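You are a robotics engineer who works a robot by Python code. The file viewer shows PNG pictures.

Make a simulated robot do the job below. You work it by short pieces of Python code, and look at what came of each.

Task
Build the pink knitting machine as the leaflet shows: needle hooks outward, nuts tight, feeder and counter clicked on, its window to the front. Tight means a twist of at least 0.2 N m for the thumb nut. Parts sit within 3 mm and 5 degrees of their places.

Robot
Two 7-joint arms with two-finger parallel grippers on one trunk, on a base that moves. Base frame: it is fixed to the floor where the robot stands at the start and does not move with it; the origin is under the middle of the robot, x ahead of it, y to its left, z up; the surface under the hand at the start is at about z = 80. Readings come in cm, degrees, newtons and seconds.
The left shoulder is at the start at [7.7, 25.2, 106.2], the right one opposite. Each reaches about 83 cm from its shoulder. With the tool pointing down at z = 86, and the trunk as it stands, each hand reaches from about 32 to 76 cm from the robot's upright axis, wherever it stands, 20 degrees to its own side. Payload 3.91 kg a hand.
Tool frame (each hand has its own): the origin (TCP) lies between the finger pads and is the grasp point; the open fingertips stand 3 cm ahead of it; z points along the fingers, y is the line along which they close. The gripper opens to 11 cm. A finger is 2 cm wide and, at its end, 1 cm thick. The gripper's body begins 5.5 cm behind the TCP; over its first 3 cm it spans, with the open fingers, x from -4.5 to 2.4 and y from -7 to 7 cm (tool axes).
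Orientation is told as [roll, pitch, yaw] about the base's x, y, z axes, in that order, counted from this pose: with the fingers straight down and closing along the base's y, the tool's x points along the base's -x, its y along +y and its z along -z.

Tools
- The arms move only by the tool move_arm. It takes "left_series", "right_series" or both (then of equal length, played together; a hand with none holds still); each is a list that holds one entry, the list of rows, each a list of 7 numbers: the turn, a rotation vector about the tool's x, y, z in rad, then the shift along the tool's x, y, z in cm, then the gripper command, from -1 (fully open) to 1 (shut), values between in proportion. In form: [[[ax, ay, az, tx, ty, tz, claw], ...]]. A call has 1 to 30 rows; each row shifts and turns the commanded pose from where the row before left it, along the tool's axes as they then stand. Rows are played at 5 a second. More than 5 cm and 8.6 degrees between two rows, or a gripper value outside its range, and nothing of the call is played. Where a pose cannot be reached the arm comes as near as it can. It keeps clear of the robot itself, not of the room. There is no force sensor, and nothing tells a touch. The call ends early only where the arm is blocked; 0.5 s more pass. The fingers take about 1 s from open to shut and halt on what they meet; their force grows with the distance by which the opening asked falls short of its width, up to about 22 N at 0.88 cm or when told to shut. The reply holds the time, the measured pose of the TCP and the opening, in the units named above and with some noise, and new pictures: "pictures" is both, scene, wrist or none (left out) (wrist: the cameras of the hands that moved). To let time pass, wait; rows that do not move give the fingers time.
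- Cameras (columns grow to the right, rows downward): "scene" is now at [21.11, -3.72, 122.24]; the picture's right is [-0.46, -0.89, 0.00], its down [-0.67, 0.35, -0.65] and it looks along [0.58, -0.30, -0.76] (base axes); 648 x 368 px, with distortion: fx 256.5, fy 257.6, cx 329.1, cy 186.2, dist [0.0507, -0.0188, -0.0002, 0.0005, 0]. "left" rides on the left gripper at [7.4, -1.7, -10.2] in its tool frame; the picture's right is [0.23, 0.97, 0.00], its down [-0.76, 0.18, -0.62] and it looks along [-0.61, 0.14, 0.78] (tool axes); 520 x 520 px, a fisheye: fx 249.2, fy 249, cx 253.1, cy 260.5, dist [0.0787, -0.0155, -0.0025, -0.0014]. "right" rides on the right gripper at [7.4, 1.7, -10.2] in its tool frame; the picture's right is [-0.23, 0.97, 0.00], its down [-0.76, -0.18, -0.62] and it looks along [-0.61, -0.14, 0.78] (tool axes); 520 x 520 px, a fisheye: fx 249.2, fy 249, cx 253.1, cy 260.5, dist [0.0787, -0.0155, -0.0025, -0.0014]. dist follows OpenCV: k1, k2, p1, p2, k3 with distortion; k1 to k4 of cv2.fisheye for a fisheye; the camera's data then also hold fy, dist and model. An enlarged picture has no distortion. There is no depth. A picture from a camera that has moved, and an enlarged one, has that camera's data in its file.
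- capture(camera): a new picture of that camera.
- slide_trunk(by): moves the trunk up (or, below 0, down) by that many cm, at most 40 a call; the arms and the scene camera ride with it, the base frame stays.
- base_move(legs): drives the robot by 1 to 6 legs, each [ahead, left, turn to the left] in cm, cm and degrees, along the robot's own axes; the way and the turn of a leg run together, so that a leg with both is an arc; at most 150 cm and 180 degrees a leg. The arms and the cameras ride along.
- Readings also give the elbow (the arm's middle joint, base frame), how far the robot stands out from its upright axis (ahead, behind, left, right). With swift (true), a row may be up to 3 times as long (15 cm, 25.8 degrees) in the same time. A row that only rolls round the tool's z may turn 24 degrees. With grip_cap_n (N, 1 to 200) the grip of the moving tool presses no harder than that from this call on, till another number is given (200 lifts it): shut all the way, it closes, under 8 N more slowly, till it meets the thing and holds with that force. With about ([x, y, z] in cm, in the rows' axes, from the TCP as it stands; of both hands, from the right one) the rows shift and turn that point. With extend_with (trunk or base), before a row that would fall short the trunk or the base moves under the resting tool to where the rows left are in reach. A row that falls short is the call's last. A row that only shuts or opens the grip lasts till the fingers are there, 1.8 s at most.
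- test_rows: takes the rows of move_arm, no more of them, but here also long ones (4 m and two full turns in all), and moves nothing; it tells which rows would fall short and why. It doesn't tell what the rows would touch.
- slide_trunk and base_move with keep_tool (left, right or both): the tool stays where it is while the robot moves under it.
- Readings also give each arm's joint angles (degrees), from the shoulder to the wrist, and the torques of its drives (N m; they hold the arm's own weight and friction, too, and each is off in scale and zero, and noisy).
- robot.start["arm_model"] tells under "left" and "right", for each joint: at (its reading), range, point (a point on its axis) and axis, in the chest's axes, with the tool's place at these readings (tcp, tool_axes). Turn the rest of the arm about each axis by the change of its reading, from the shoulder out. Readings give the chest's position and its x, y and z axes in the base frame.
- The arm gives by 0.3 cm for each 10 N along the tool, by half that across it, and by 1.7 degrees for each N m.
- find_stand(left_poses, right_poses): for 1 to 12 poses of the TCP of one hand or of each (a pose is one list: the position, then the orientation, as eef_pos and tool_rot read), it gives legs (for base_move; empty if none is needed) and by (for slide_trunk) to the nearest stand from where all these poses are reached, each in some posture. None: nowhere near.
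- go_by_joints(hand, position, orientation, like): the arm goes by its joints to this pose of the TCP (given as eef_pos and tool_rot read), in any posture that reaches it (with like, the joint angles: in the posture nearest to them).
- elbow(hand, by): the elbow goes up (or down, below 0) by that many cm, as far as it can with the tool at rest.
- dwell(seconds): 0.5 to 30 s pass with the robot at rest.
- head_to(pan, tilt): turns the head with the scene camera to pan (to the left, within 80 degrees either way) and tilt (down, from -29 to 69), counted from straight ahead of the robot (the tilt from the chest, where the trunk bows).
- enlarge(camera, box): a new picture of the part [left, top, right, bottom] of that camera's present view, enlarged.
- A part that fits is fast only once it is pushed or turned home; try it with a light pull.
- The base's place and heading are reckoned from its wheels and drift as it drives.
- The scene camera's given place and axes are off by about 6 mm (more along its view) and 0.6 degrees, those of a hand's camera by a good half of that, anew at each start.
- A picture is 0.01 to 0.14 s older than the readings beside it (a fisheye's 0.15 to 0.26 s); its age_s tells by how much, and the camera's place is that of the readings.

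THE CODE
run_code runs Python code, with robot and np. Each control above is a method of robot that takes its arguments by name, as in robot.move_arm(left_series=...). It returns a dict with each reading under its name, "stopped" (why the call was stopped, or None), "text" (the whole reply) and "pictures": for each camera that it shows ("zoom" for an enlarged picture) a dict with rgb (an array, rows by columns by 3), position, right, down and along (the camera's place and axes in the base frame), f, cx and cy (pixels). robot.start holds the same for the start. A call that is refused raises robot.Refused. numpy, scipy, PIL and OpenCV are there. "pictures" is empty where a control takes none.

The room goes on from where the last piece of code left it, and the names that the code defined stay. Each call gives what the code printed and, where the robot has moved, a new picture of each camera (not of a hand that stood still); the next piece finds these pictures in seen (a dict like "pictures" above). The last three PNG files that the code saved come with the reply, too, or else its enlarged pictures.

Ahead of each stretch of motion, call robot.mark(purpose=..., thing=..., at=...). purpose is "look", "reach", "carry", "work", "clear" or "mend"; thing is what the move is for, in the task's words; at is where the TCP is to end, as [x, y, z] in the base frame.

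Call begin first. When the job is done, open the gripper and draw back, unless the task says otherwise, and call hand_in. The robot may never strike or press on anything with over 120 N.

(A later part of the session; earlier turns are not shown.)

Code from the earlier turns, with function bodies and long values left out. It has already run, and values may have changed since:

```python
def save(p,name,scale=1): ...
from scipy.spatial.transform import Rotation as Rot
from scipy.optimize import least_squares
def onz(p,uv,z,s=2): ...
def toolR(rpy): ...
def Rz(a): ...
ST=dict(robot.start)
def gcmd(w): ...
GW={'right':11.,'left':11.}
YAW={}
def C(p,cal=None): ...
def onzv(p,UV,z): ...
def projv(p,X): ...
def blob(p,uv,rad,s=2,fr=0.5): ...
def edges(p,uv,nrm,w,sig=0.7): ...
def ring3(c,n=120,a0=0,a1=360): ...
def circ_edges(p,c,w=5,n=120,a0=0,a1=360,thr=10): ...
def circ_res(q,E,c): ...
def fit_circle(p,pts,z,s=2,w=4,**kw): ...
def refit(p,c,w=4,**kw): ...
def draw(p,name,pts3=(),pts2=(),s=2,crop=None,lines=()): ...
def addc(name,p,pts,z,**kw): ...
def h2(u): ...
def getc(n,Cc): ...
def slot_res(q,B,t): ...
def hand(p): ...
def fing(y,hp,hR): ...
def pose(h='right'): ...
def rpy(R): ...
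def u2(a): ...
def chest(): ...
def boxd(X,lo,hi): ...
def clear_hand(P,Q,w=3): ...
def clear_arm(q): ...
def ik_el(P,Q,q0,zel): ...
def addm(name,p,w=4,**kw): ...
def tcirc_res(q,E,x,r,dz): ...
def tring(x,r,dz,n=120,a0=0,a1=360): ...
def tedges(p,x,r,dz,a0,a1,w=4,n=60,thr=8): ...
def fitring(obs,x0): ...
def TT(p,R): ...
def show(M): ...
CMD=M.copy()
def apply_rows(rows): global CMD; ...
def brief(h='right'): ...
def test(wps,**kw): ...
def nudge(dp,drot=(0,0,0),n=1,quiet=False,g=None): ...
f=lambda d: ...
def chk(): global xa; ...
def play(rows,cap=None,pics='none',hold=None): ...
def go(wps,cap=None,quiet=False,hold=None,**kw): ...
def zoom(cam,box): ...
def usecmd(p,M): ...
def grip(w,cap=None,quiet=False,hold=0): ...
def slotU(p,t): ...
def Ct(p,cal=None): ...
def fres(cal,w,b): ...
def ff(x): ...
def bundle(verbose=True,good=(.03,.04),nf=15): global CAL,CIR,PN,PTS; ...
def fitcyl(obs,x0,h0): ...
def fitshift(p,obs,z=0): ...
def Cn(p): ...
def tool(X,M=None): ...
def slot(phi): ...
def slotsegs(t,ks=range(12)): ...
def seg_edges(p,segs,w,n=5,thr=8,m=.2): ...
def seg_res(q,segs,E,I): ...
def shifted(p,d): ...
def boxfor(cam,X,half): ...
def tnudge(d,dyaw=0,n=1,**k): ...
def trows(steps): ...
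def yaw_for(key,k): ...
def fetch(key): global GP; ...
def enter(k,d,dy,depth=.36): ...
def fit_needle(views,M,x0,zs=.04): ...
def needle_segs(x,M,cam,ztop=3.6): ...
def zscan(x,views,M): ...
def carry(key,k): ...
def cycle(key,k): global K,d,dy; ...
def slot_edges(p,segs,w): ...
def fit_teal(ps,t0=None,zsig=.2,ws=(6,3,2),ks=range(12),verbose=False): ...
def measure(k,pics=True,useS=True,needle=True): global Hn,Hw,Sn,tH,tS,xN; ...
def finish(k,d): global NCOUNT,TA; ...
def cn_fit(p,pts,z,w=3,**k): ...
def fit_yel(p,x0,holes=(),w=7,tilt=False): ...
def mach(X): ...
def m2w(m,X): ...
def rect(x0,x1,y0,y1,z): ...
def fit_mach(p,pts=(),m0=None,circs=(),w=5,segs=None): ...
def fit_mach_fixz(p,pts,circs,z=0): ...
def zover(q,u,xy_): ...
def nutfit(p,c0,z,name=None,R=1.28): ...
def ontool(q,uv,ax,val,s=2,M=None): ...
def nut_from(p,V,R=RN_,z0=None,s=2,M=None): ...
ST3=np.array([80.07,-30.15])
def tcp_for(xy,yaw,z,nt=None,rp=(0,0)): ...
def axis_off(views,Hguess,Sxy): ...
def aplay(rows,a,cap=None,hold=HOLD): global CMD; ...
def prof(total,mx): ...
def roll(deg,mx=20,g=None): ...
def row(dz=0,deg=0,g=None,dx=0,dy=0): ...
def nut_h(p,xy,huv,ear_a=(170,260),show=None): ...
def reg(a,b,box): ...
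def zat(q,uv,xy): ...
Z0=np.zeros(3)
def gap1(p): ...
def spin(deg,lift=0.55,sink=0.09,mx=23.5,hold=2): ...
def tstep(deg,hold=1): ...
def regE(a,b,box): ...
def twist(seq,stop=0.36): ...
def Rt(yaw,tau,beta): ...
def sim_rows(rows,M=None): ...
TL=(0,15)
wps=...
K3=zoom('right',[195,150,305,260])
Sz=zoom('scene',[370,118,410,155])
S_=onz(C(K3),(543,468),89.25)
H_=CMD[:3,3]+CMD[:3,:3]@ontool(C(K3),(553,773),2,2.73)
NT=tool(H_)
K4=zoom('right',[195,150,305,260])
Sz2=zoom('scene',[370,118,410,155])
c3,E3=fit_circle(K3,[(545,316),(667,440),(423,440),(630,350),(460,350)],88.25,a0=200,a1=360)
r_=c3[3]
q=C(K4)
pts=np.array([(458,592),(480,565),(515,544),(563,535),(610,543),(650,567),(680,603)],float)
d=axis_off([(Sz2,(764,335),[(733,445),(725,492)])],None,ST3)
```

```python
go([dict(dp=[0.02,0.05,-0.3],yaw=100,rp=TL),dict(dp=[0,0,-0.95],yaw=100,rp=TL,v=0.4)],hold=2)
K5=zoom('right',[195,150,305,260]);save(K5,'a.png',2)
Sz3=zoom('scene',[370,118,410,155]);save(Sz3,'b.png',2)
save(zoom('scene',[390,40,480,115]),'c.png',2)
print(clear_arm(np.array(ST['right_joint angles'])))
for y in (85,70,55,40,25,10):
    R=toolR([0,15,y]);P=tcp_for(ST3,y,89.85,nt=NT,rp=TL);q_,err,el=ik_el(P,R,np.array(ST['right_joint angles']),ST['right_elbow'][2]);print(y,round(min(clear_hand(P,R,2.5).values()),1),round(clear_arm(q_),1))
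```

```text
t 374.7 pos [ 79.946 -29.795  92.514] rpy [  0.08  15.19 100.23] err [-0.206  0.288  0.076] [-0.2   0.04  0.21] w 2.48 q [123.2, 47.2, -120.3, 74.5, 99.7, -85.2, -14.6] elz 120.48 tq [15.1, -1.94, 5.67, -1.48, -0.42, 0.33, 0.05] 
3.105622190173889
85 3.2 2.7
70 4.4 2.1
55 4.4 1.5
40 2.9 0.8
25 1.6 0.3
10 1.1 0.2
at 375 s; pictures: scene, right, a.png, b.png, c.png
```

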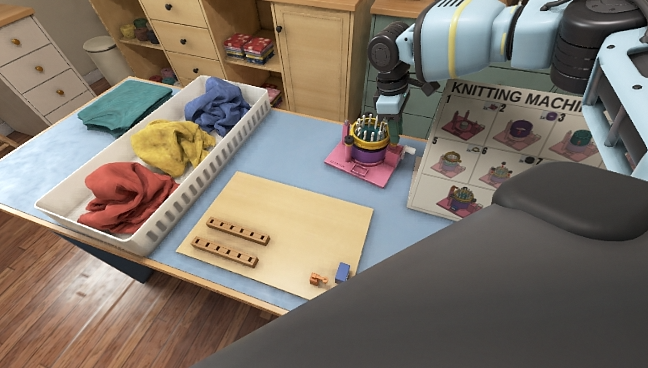

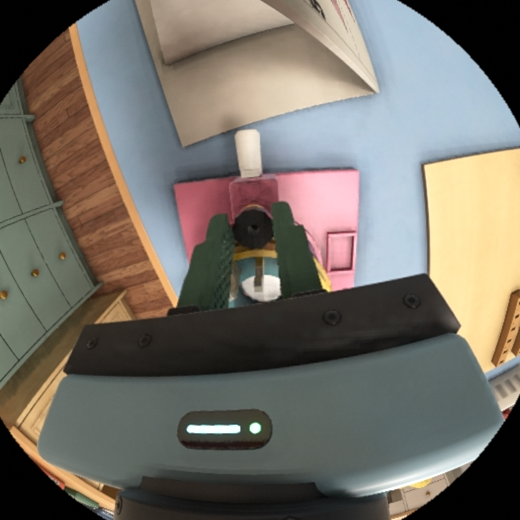

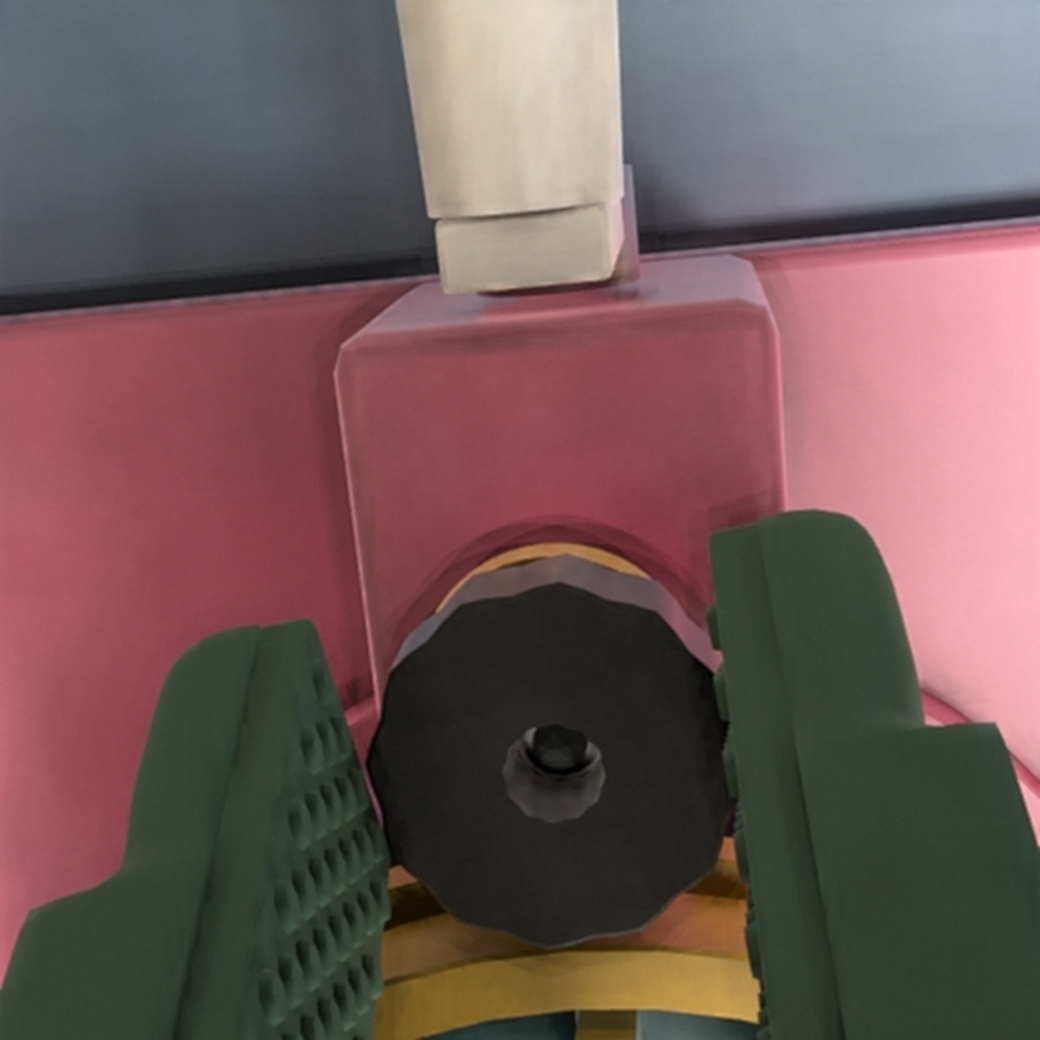

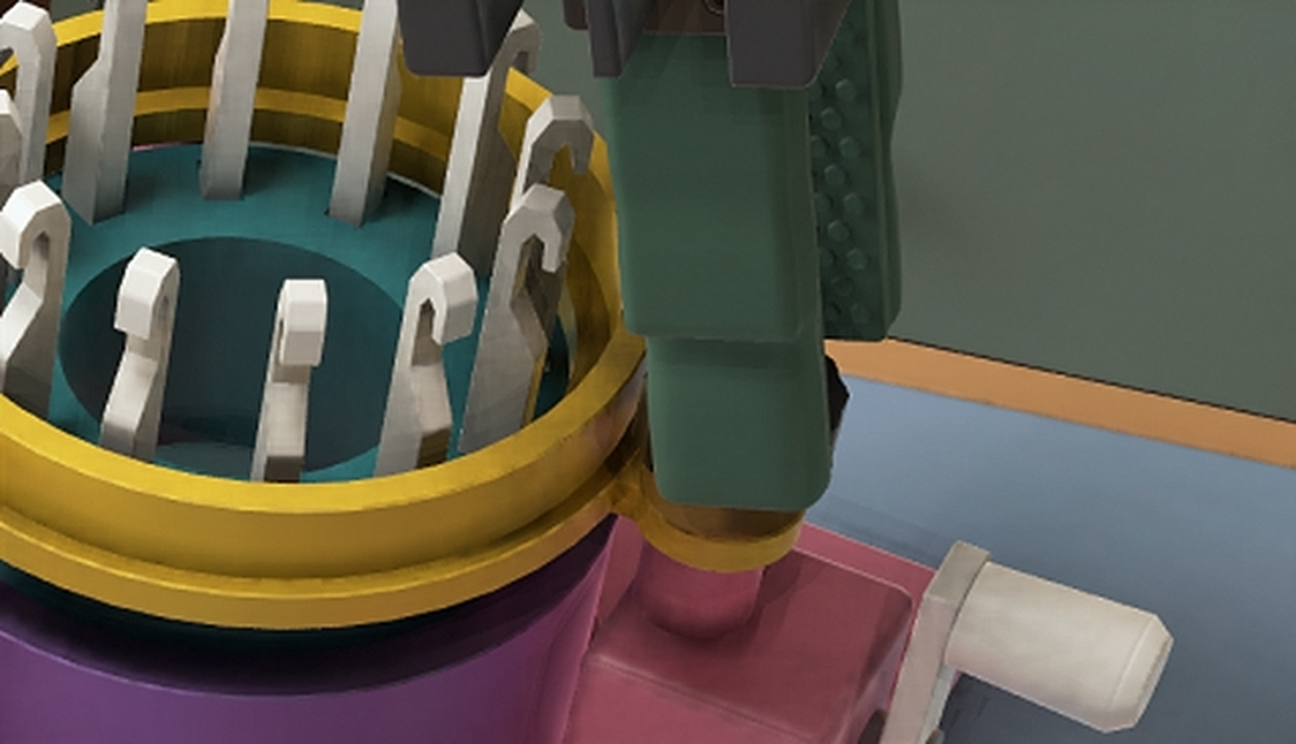

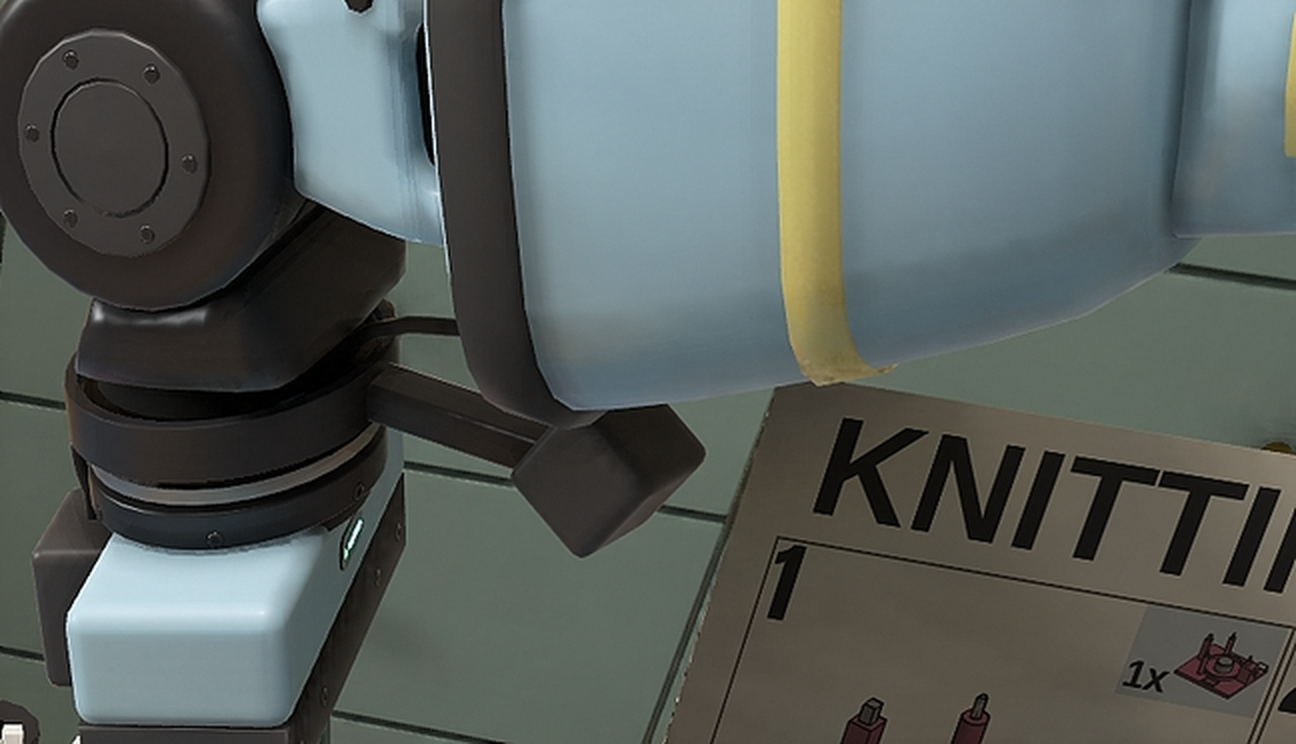

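```python
def vrow(deg=0,down=0,g=None,dw=(0,0)):
    """turn clockwise about the world's vertical, shift down / sideways in world terms (pose taken as CMD)"""
    if g is not None:GW['right']=g
    R=CMD[:3,:3];ax=-R[2];return [*(ax*np.radians(deg)),*(ax*down+R.T@np.array([dw[0],dw[1],0])),gcmd(GW['right'])]
def vplay(rows,a,hold=0):
    y=YAW['right'];ax=-CMD[2,:3];r=aplay(rows,a,hold=hold);YAW['right']=y-sum(np.degrees(np.dot(x[:3],ax)) for x in rows);return r
robot.mark(purpose='work',thing='thumb nut',at=[float(x) for x in CMD[:3,3]])
vplay([vrow(5,0.05),vrow(8,0.05),vrow(8),vrow(8),vrow(8),vrow(8),vrow(7)],NT,hold=1);brief()
Sz4=zoom('scene',[370,118,410,155]);K6=zoom('right',[195,150,305,260])
vplay([vrow(0,-0.25),vrow(0,-0.2)],NT,hold=1);brief()
Sz5=zoom('scene',[370,118,410,155]);K7=zoom('right',[195,150,305,260])
save(np.hstack([Sz4['rgb'][130:330,290:460],Sz5['rgb'][130:330,290:460]]),'b.png',4)
save(np.hstack([K6['rgb'][220:500,150:420],K7['rgb'][220:500,150:420]]),'a.png',2.5)
print(YAW['right'],rpy(CMD[:3,:3]),clear_arm(np.array(ST['right_joint angles'])))
```

```text
t 376.7 pos [ 80.474 -29.902  92.46 ] rpy [-0.01 14.91 48.16] err [0.052 0.269 0.122] [ 0.06 -0.07  0.16] w 2.41 q [121.1, 47.9, -119.3, 66.4, 112.0, -84.9, 26.6] elz 119.84 tq [14.65, -1.27, 5.16, -1.09, 0.12, -0.65, 0.03] 
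t 377.3 pos [ 80.519 -29.88   92.51 ] rpy [-0.   14.79 48.19] err [ 0.097  0.291 -0.278] [ 0.16 -0.14  0.19] w 2.41 q [121.3, 48.2, -119.2, 67.0, 111.9, -84.8, 26.8] elz 119.86 tq [18.17, 0.25, 6.71, -1.34, -0.02, -1.15, 0.05] 
48.00000000000185 [-0. 15. 48.] 0.7756325413436334
at 377 s; pictures: scene, right, b.png, a.png
```

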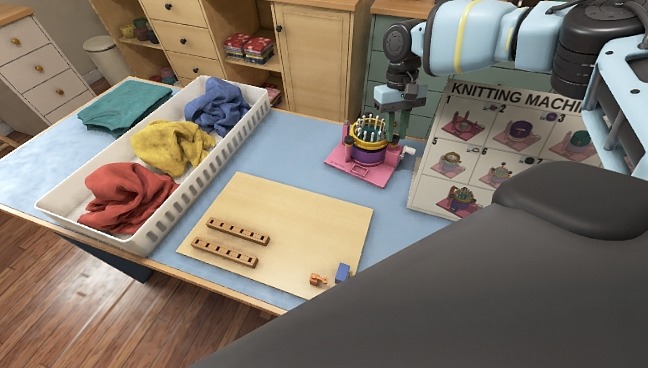

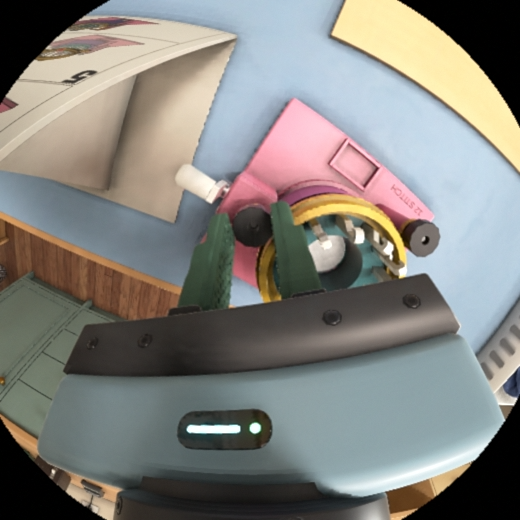

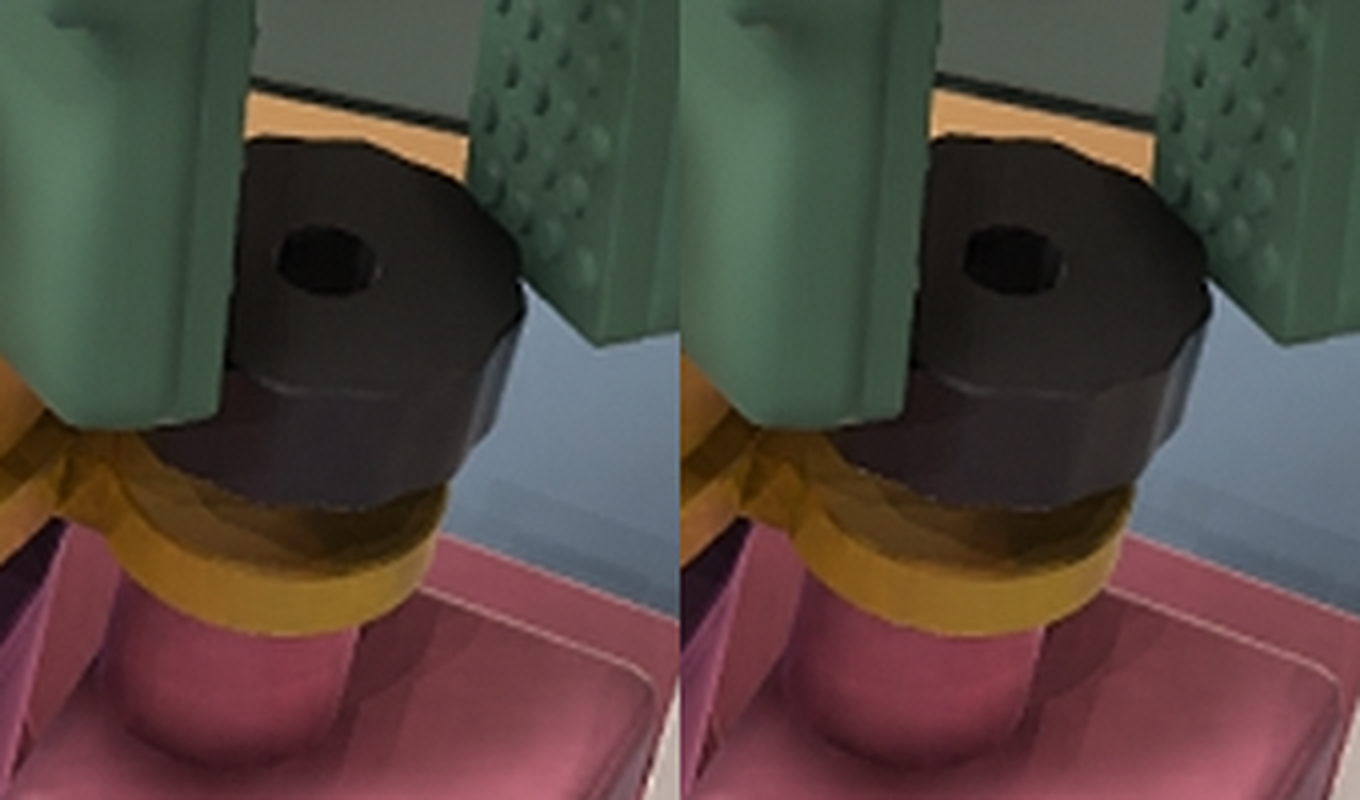

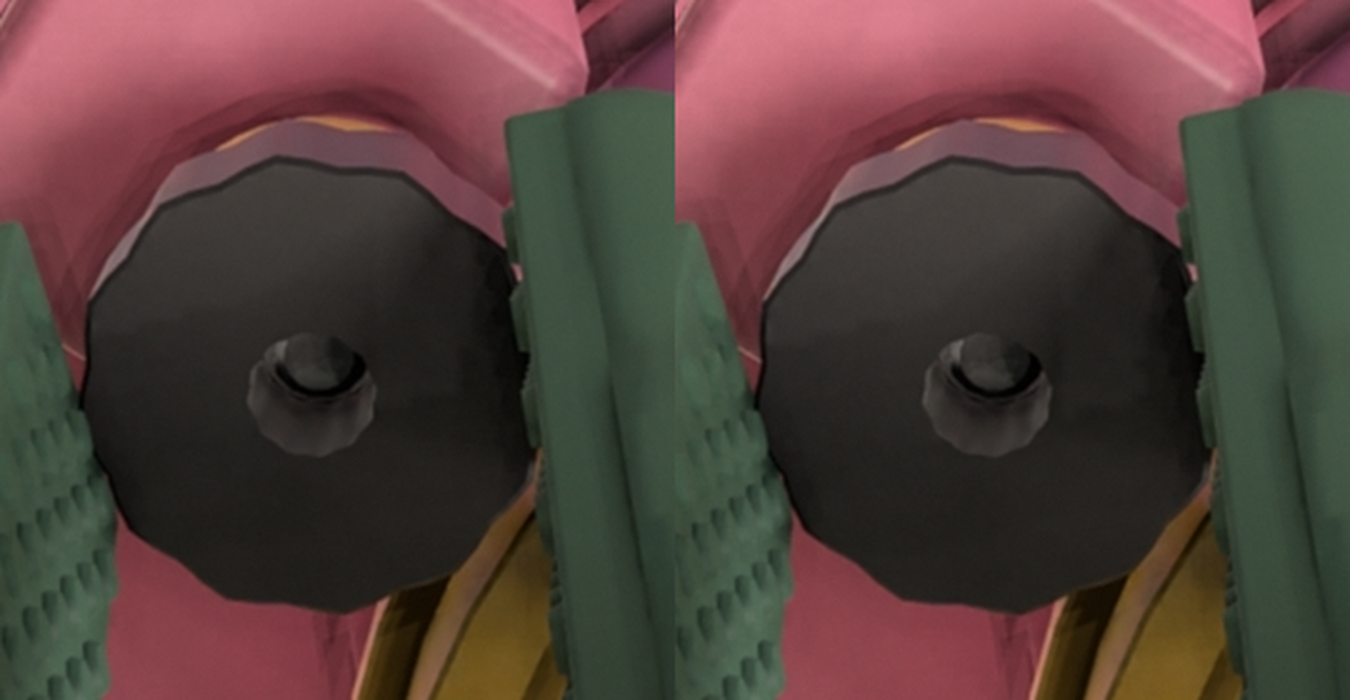

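```python
def rows_to(M0,P,R,g,n=None,a=np.zeros(3)):
    """even rows from pose M0 to (P,R), the tool point a going straight"""
    R0_=M0[:3,:3];rv=Rot.from_matrix(R0_.T@R).as_rotvec();p0=M0[:3,3]+R0_@a;p1=P+R@a
    n=n or max(1,int(np.ceil(max(np.degrees(np.linalg.norm(rv))/8.2,np.linalg.norm(p1-p0)/4))))
    rows=[];p,Q=M0[:3,3],R0_
    for t in np.linspace(0,1,n+1)[1:]:
        Qn=R0_@Rot.from_rotvec(rv*t).as_matrix();pn=p0+(p1-p0)*t-Qn@a
        rows.append([*(rv/n),*(Q.T@(pn-p)),gcmd(g)]);p,Q=pn,Qn
    return [list(map(float,r_)) for r_ in rows]
TIP=np.array([0,0,3.0]);A3=np.array([80.20,-30.40]);BE=115;TA=12
def spinpose(yaw,z,d=0.5):
    R=Rt(yaw,TA,BE);return np.r_[A3-d*u2(BE)[:2],z]-3*R[:,2],R
rows=[vrow(0,0,g=2.95),vrow(0,-0.3),vrow(0,-0.4)]
M=sim_rows(rows)[-1];P,R=spinpose(95,90.42);rows+=rows_to(M,P,R,0,a=TIP);GW['right']=0
print([round(min(clear_hand(m[:3,3],m[:3,:3],0).values()),1) for m in sim_rows(rows)])
play(rows,hold=1);YAW['right']=95;brief()
Sz6=zoom('scene',[370,118,410,155]);save(Sz6,'b.png',2)
K8=zoom('right',[195,150,305,260]);save(K8,'a.png',2)
print(clear_arm(np.array(ST['right_joint angles'])),[(y,round(min(clear_hand(*spinpose(y,89.5),0).values()),1)) for y in range(-75,96,15)])
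```

```text
[np.float64(3.4), np.float64(3.4), np.float64(3.3), np.float64(3.9), np.float64(4.6), np.float64(4.6), np.float64(4.0), np.float64(3.3), np.float64(2.7)]
t 380.2 pos [ 80.221 -30.04   93.497] rpy [-4.08 11.31 94.65] err [0.073 0.248 0.143] [-0.05  0.07  0.05] w 0.0 q [126.1, 50.2, -121.5, 80.2, 97.1, -81.7, -6.6] elz 121.48 tq [15.41, -3.23, 6.98, -1.15, -0.05, -0.2, 0.05] 
3.418799601639466 [(-75, np.float64(4.0)), (-60, np.float64(3.1)), (-45, np.float64(1.8)), (-30, np.float64(1.1)), (-15, np.float64(1.7)), (0, np.float64(2.5)), (15, np.float64(2.3)), (30, np.float64(2.1)), (45, np.float64(2.6)), (60, np.float64(3.6)), (75, np.float64(4.7)), (90, np.float64(2.8))]
at 380 s; pictures: scene, right, b.png, a.png
```

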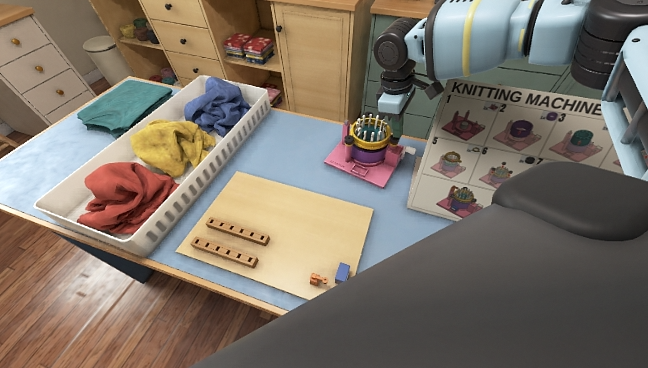

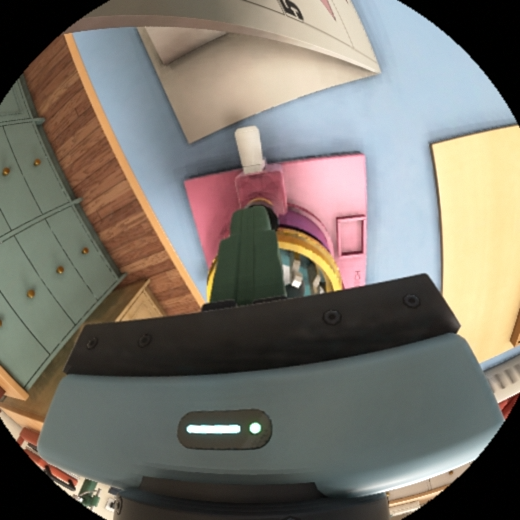

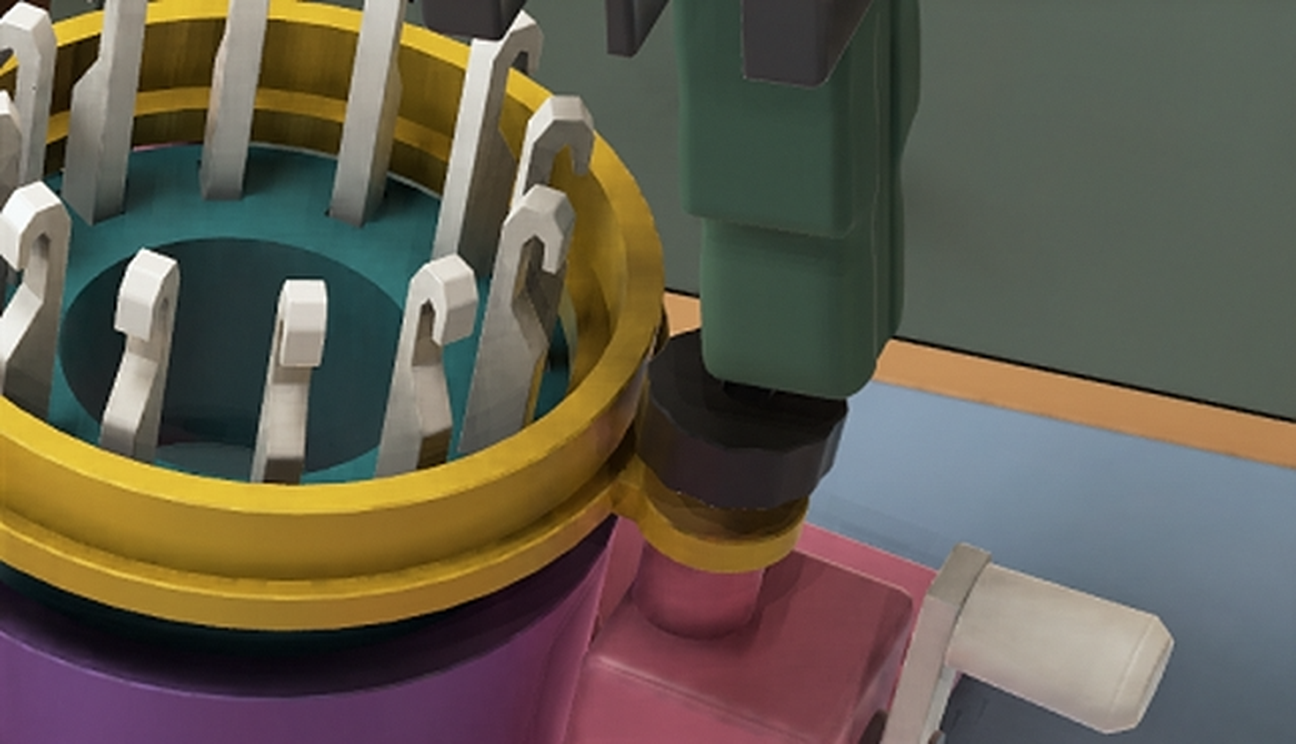

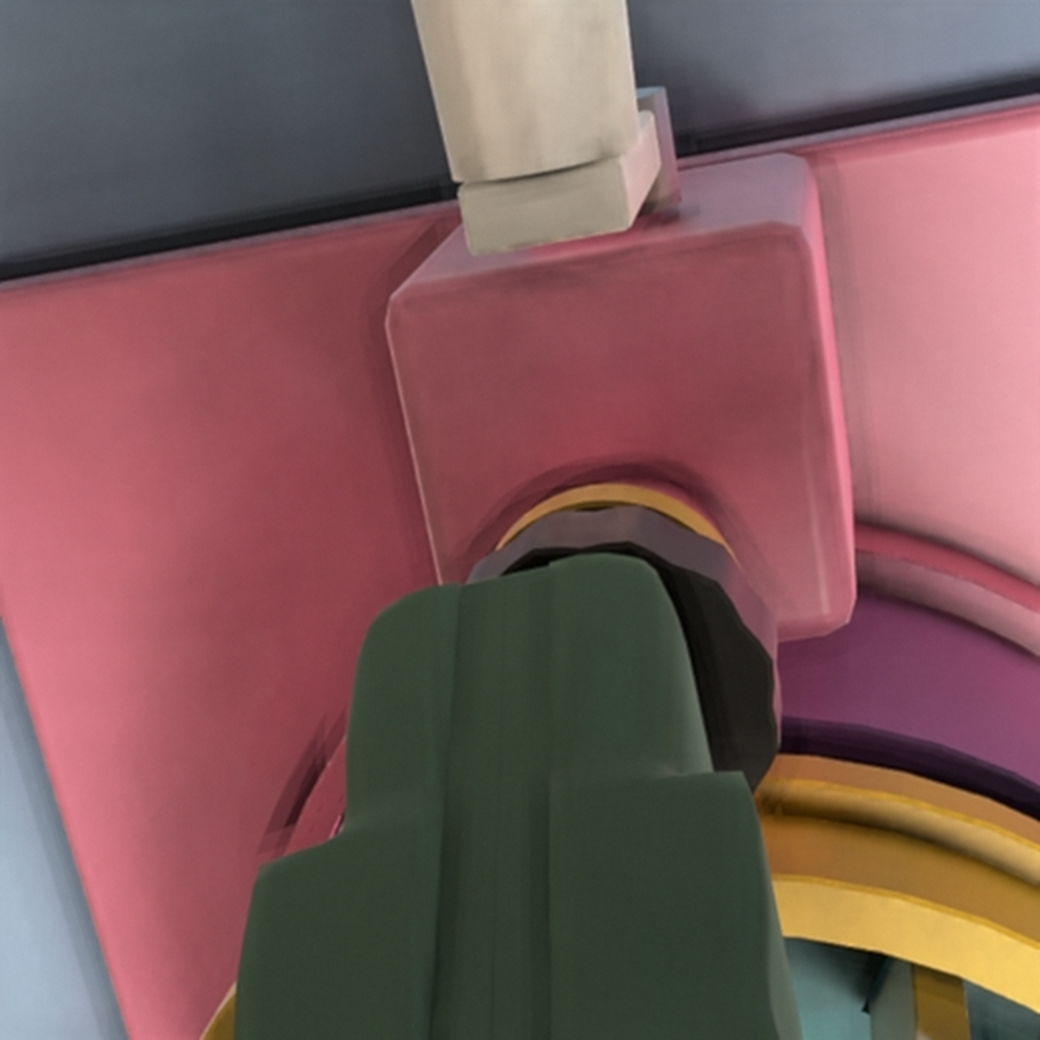

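```python
c,ph,e=nut_from(K8,[(625,543),(712,578),(769,657),(779,755),(535,549)],R=1.277,z0=89.7);print(c,ph,e)
X=onzv(C(K8),(np.array([(625,543),(712,578),(769,657),(779,755),(535,549)])+.5)/2-.5,89.65);s=least_squares(lambda c:np.linalg.norm(X[:,:2]-c,axis=1)-1.28,A3);print(s.x,s.fun.round(2))
tip=CMD[:3,3]+CMD[:3,:3]@TIP;print(tip,s.x-tip[:2])
def gap3(p,x0=352,x1=374,y0=225,y1=305):
    im=p['rgb'].astype(float);out=[]
    for x in range(x0,x1):
        c=im[y0:y1,x];g=c[:,1]-c[:,2]
        i=np.argmax(g>10);t0=i-1+(10-g[i-1])/(g[i]-g[i-1])
        k=i+np.argmax(g[i:]);j=k+np.argmax(g[k:]<g[k]*.45);t1=j-1+(g[k]*.45-g[j-1])/(g[j]-g[j-1])
        out.append((t0,t1))
    o=np.median(np.array(out),0);return round(float(o[1]-o[0])/30,3)
print([gap3(p) for p in (Sz4,Sz5,Sz6)])
```

```text
[ 80.102 -30.498  89.813] 14.521644519033474 1.5546331001595262
[ 80.104 -30.439] [-0.01  0.   -0.01  0.01  0.01]
[ 80.411 -30.853  90.42 ] [-0.308  0.414]
[1.069, 1.074, 1.071]
at 380 s; pictures: none, as the robot has not moved
```

```python
def spin3(first=False,lift=0.6,sink=0.05,deg=170,hold=1):
    ax=-CMD[2,:3]
    def vz(M,down,dw=(0,0)):
        R=M[:3,:3];return [0,0,0,*(R.T@np.array([dw[0],dw[1],-down])),1.0]
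    rows=[]
    if not first: rows=[vz(CMD,-lift)]+roll(-deg,23.5)
    M=sim_rows(rows)[-1] if rows else CMD
    rows+=[vz(M,0.77,(-0.13,0.12)) if first else vz(M,lift+sink)]+roll(deg,23.5)
    aplay(rows,Z0,hold=hold);brief()
    s_=zoom('scene',[370,118,410,155]);G3.append(s_);print('gap',gap3(s_),'arm',round(clear_arm(np.array(ST['right_joint angles'])),1))
G3=[Sz6]
spin3(True);spin3()
save(np.hstack([g['rgb'][130:330,290:460] for g in G3]),'b.png',3)
```

```text
t 382.5 pos [ 79.899 -30.358  92.977] rpy [  1.91 -11.56 -74.66] err [-0.119 -0.19   0.393] [0.2  0.26 0.52] w 0.0 q [126.8, 49.8, -122.3, 80.6, 97.6, -80.9, 163.4] elz 121.28 tq [13.24, -2.01, 4.57, -1.17, -0.35, -0.23, 0.05] 
gap 1.077 arm 3.4
t 386.9 pos [ 79.719 -30.461  93.031] rpy [  1.94 -11.46 -75.09] err [-0.299 -0.293  0.496] [0.3  0.26 0.1 ] w 0.0 q [124.9, 49.5, -121.9, 79.8, 97.3, -80.3, 163.6] elz 121.63 tq [13.61, -1.72, 4.52, -1.55, -0.57, 0.07, 0.08] 
gap 0.967 arm 3.4
at 387 s; pictures: scene, right, b.png
```

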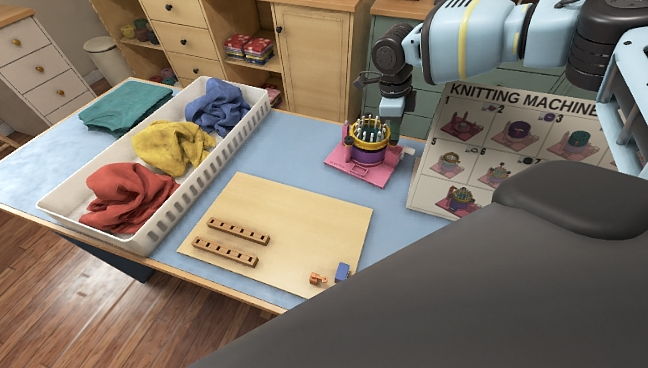

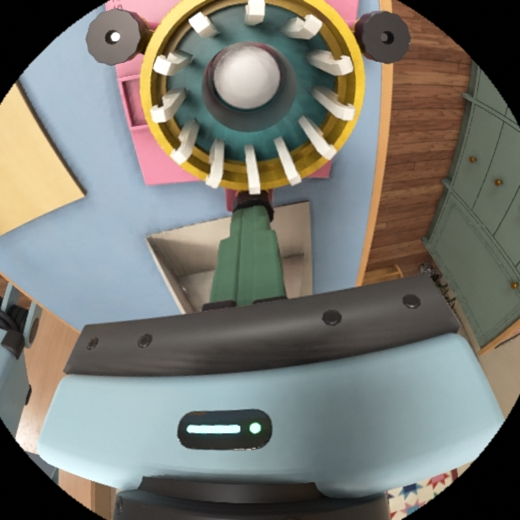

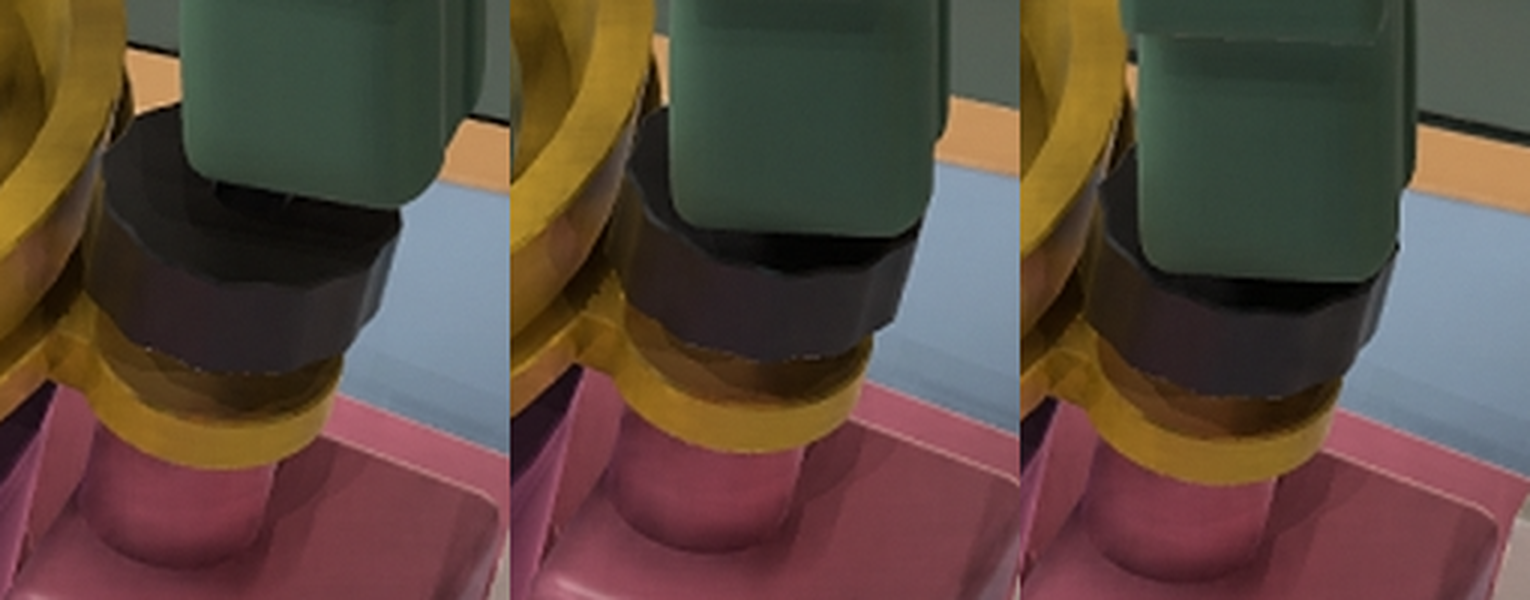

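```python
for i in range(4):spin3(sink=(-0.03,0.03,0.045,0.045)[i])
save(np.hstack([g['rgb'][170:310,300:440] for g in G3[2:]]),'b.png',2.3)
```

```text
t 391.4 pos [ 80.028 -30.435  92.948] rpy [  2.09 -11.77 -75.38] err [ 0.01  -0.267  0.384] [ 0.04  0.03 -0.17] w 0.0 q [127.0, 49.2, -124.1, 80.1, 98.3, -80.0, 163.8] elz 121.6 tq [13.27, -1.8, 5.23, -0.92, -0.03, -0.06, 0.07] 
gap 0.953 arm 3.4
t 396.1 pos [ 80.046 -30.381  92.911] rpy [  2.04 -11.66 -75.38] err [ 0.028 -0.213  0.377] [ 0.13  0.11 -0.17] w 0.0 q [126.0, 49.5, -122.5, 79.9, 97.5, -80.6, 163.8] elz 121.5 tq [12.74, -3.25, 5.26, -0.94, 0.04, -0.19, 0.0] 
gap 0.909 arm 3.3
t 400.4 pos [ 79.907 -30.448  92.81 ] rpy [  2.09 -11.47 -75.13] err [-0.11 -0.28  0.32] [0.32 0.11 0.08] w 0.0 q [125.5, 50.1, -121.5, 80.6, 96.9, -80.8, 164.0] elz 120.92 tq [13.45, -1.51, 5.84, -1.35, -0.32, 0.07, 0.05] 
gap 0.863 arm 3.3
t 404.8 pos [ 79.748 -30.356  92.903] rpy [  1.94 -11.77 -75.11] err [-0.27  -0.188  0.458] [-0.    0.17  0.07] w 0.0 q [125.2, 49.8, -121.3, 80.2, 96.9, -81.0, 163.9] elz 121.0 tq [12.49, -1.45, 4.6, -1.72, -0.45, -0.01, 0.08] 
gap 0.825 arm 3.3
at 405 s; pictures: scene, b.png
```

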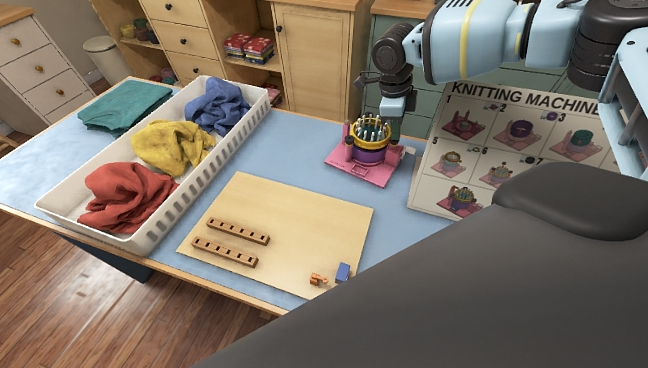

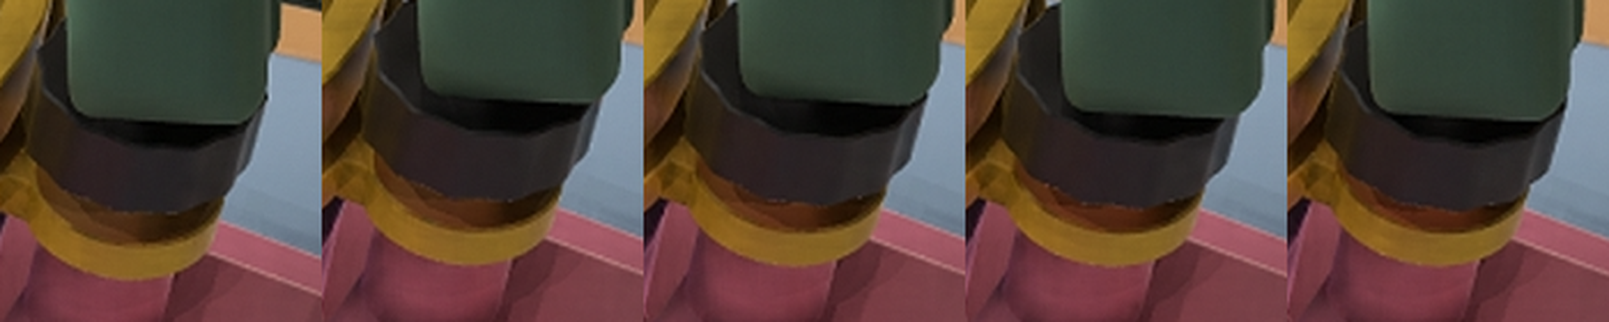

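```python
for i in range(3):spin3(sink=(0.0,0.03,0.03)[i])
save(np.hstack([g['rgb'][170:310,300:440] for g in G3[-4:]]),'b.png',2.8)
```

```text
t 409.2 pos [ 79.868 -30.276  92.851] rpy [  2.09 -11.66 -75.18] err [-0.15  -0.108  0.407] [0.14 0.06 0.04] w 0.0 q [126.3, 50.0, -121.7, 80.5, 97.1, -81.1, 164.0] elz 121.16 tq [13.84, -1.14, 5.52, -1.58, -0.52, 0.02, 0.1] 
gap 0.813 arm 3.2
t 413.6 pos [ 79.855 -30.475  92.728] rpy [  2.05 -11.46 -75.04] err [-0.163 -0.308  0.314] [0.33 0.16 0.16] w 0.0 q [124.7, 49.9, -121.2, 80.3, 96.6, -80.7, 163.9] elz 121.4 tq [13.48, -1.95, 5.8, -1.09, -0.26, 0.06, 0.06] 
gap 0.705 arm 3.2
t 418.1 pos [ 79.915 -30.499  92.587] rpy [  2.18 -11.53 -75.44] err [-0.103 -0.331  0.203] [ 0.29  0.01 -0.21] w 0.0 q [124.3, 50.2, -120.2, 80.2, 96.1, -81.3, 164.2] elz 120.58 tq [13.83, -1.72, 5.66, -1.2, -0.32, 0.14, 0.1] 
gap 0.678 arm 3.1
at 418 s; pictures: scene, b.png
```

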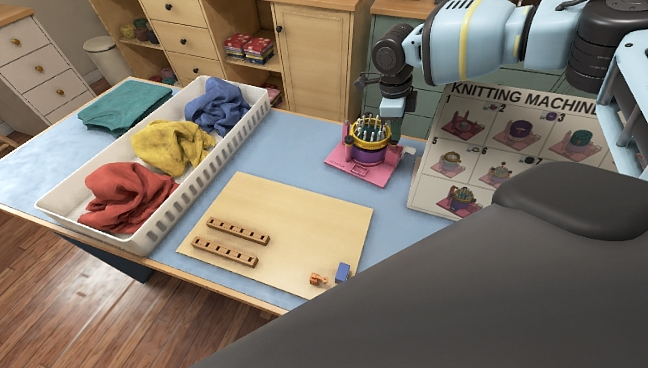

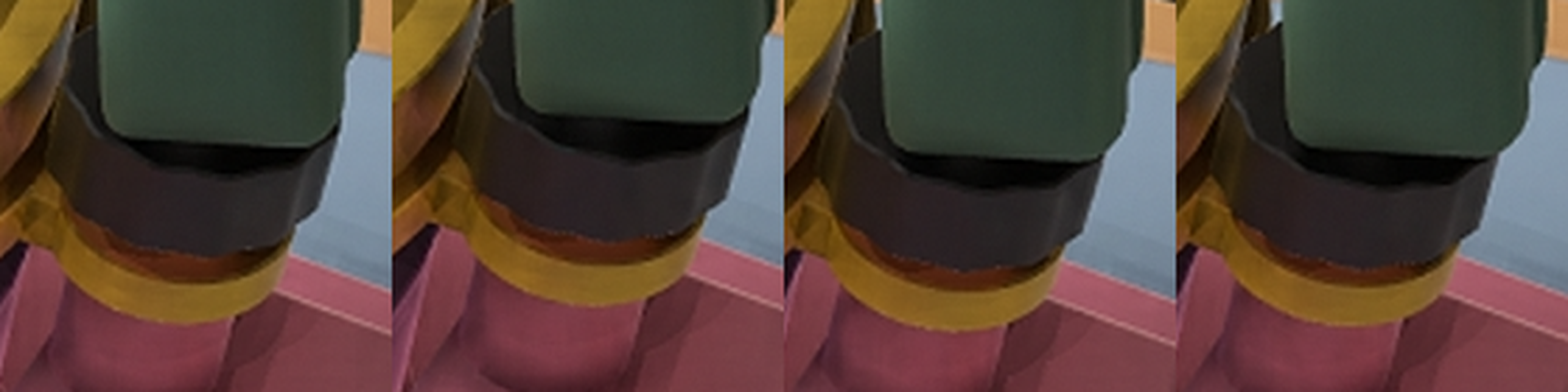

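```python
R=CMD[:3,:3]
rows=[[0,0,0,*(R.T@np.array([0,0,0.7])),1.0]]+roll(-160,23.5)
aplay(rows,Z0,hold=0)
R=toolR([0,15,108]);NT=np.array([-0.45,0,3.0])+0.5*R[2]
Pp=tcp_for([80.16,-30.42],108,89.40,nt=NT,rp=TL)
rows=rows_to(CMD,Pp+[0,0,1.0],R,3.2,a=TIP);GW['right']=3.2
print([(m[:3,3]+m[:3,:3]@TIP).round(2).tolist() for m in sim_rows(rows)],[round(min(clear_hand(m[:3,3],m[:3,:3],3).values()),1) for m in sim_rows(rows)])
play(rows,hold=2);YAW['right']=108;brief()
K9=zoom('right',[205,165,305,265]);save(K9,'a.png',2)
save(zoom('scene',[390,40,480,115]),'c.png',2)
```

```text
[[80.29, -30.77, 90.11], [80.29, -30.8, 90.06], [80.29, -30.83, 90.02]] [np.float64(3.0), np.float64(2.1), np.float64(1.2)]
t 421.3 pos [ 79.825 -29.865  92.982] rpy [ -0.19  15.08 108.09] err [-0.229  0.23   0.067] [-0.01 -0.2   0.14] w 3.17 q [123.0, 48.7, -117.5, 77.7, 95.8, -86.2, -19.9] elz 119.98 tq [15.56, -3.04, 6.73, -1.15, -0.13, -0.16, 0.07]
at 421 s; pictures: scene, right, a.png, c.png
```

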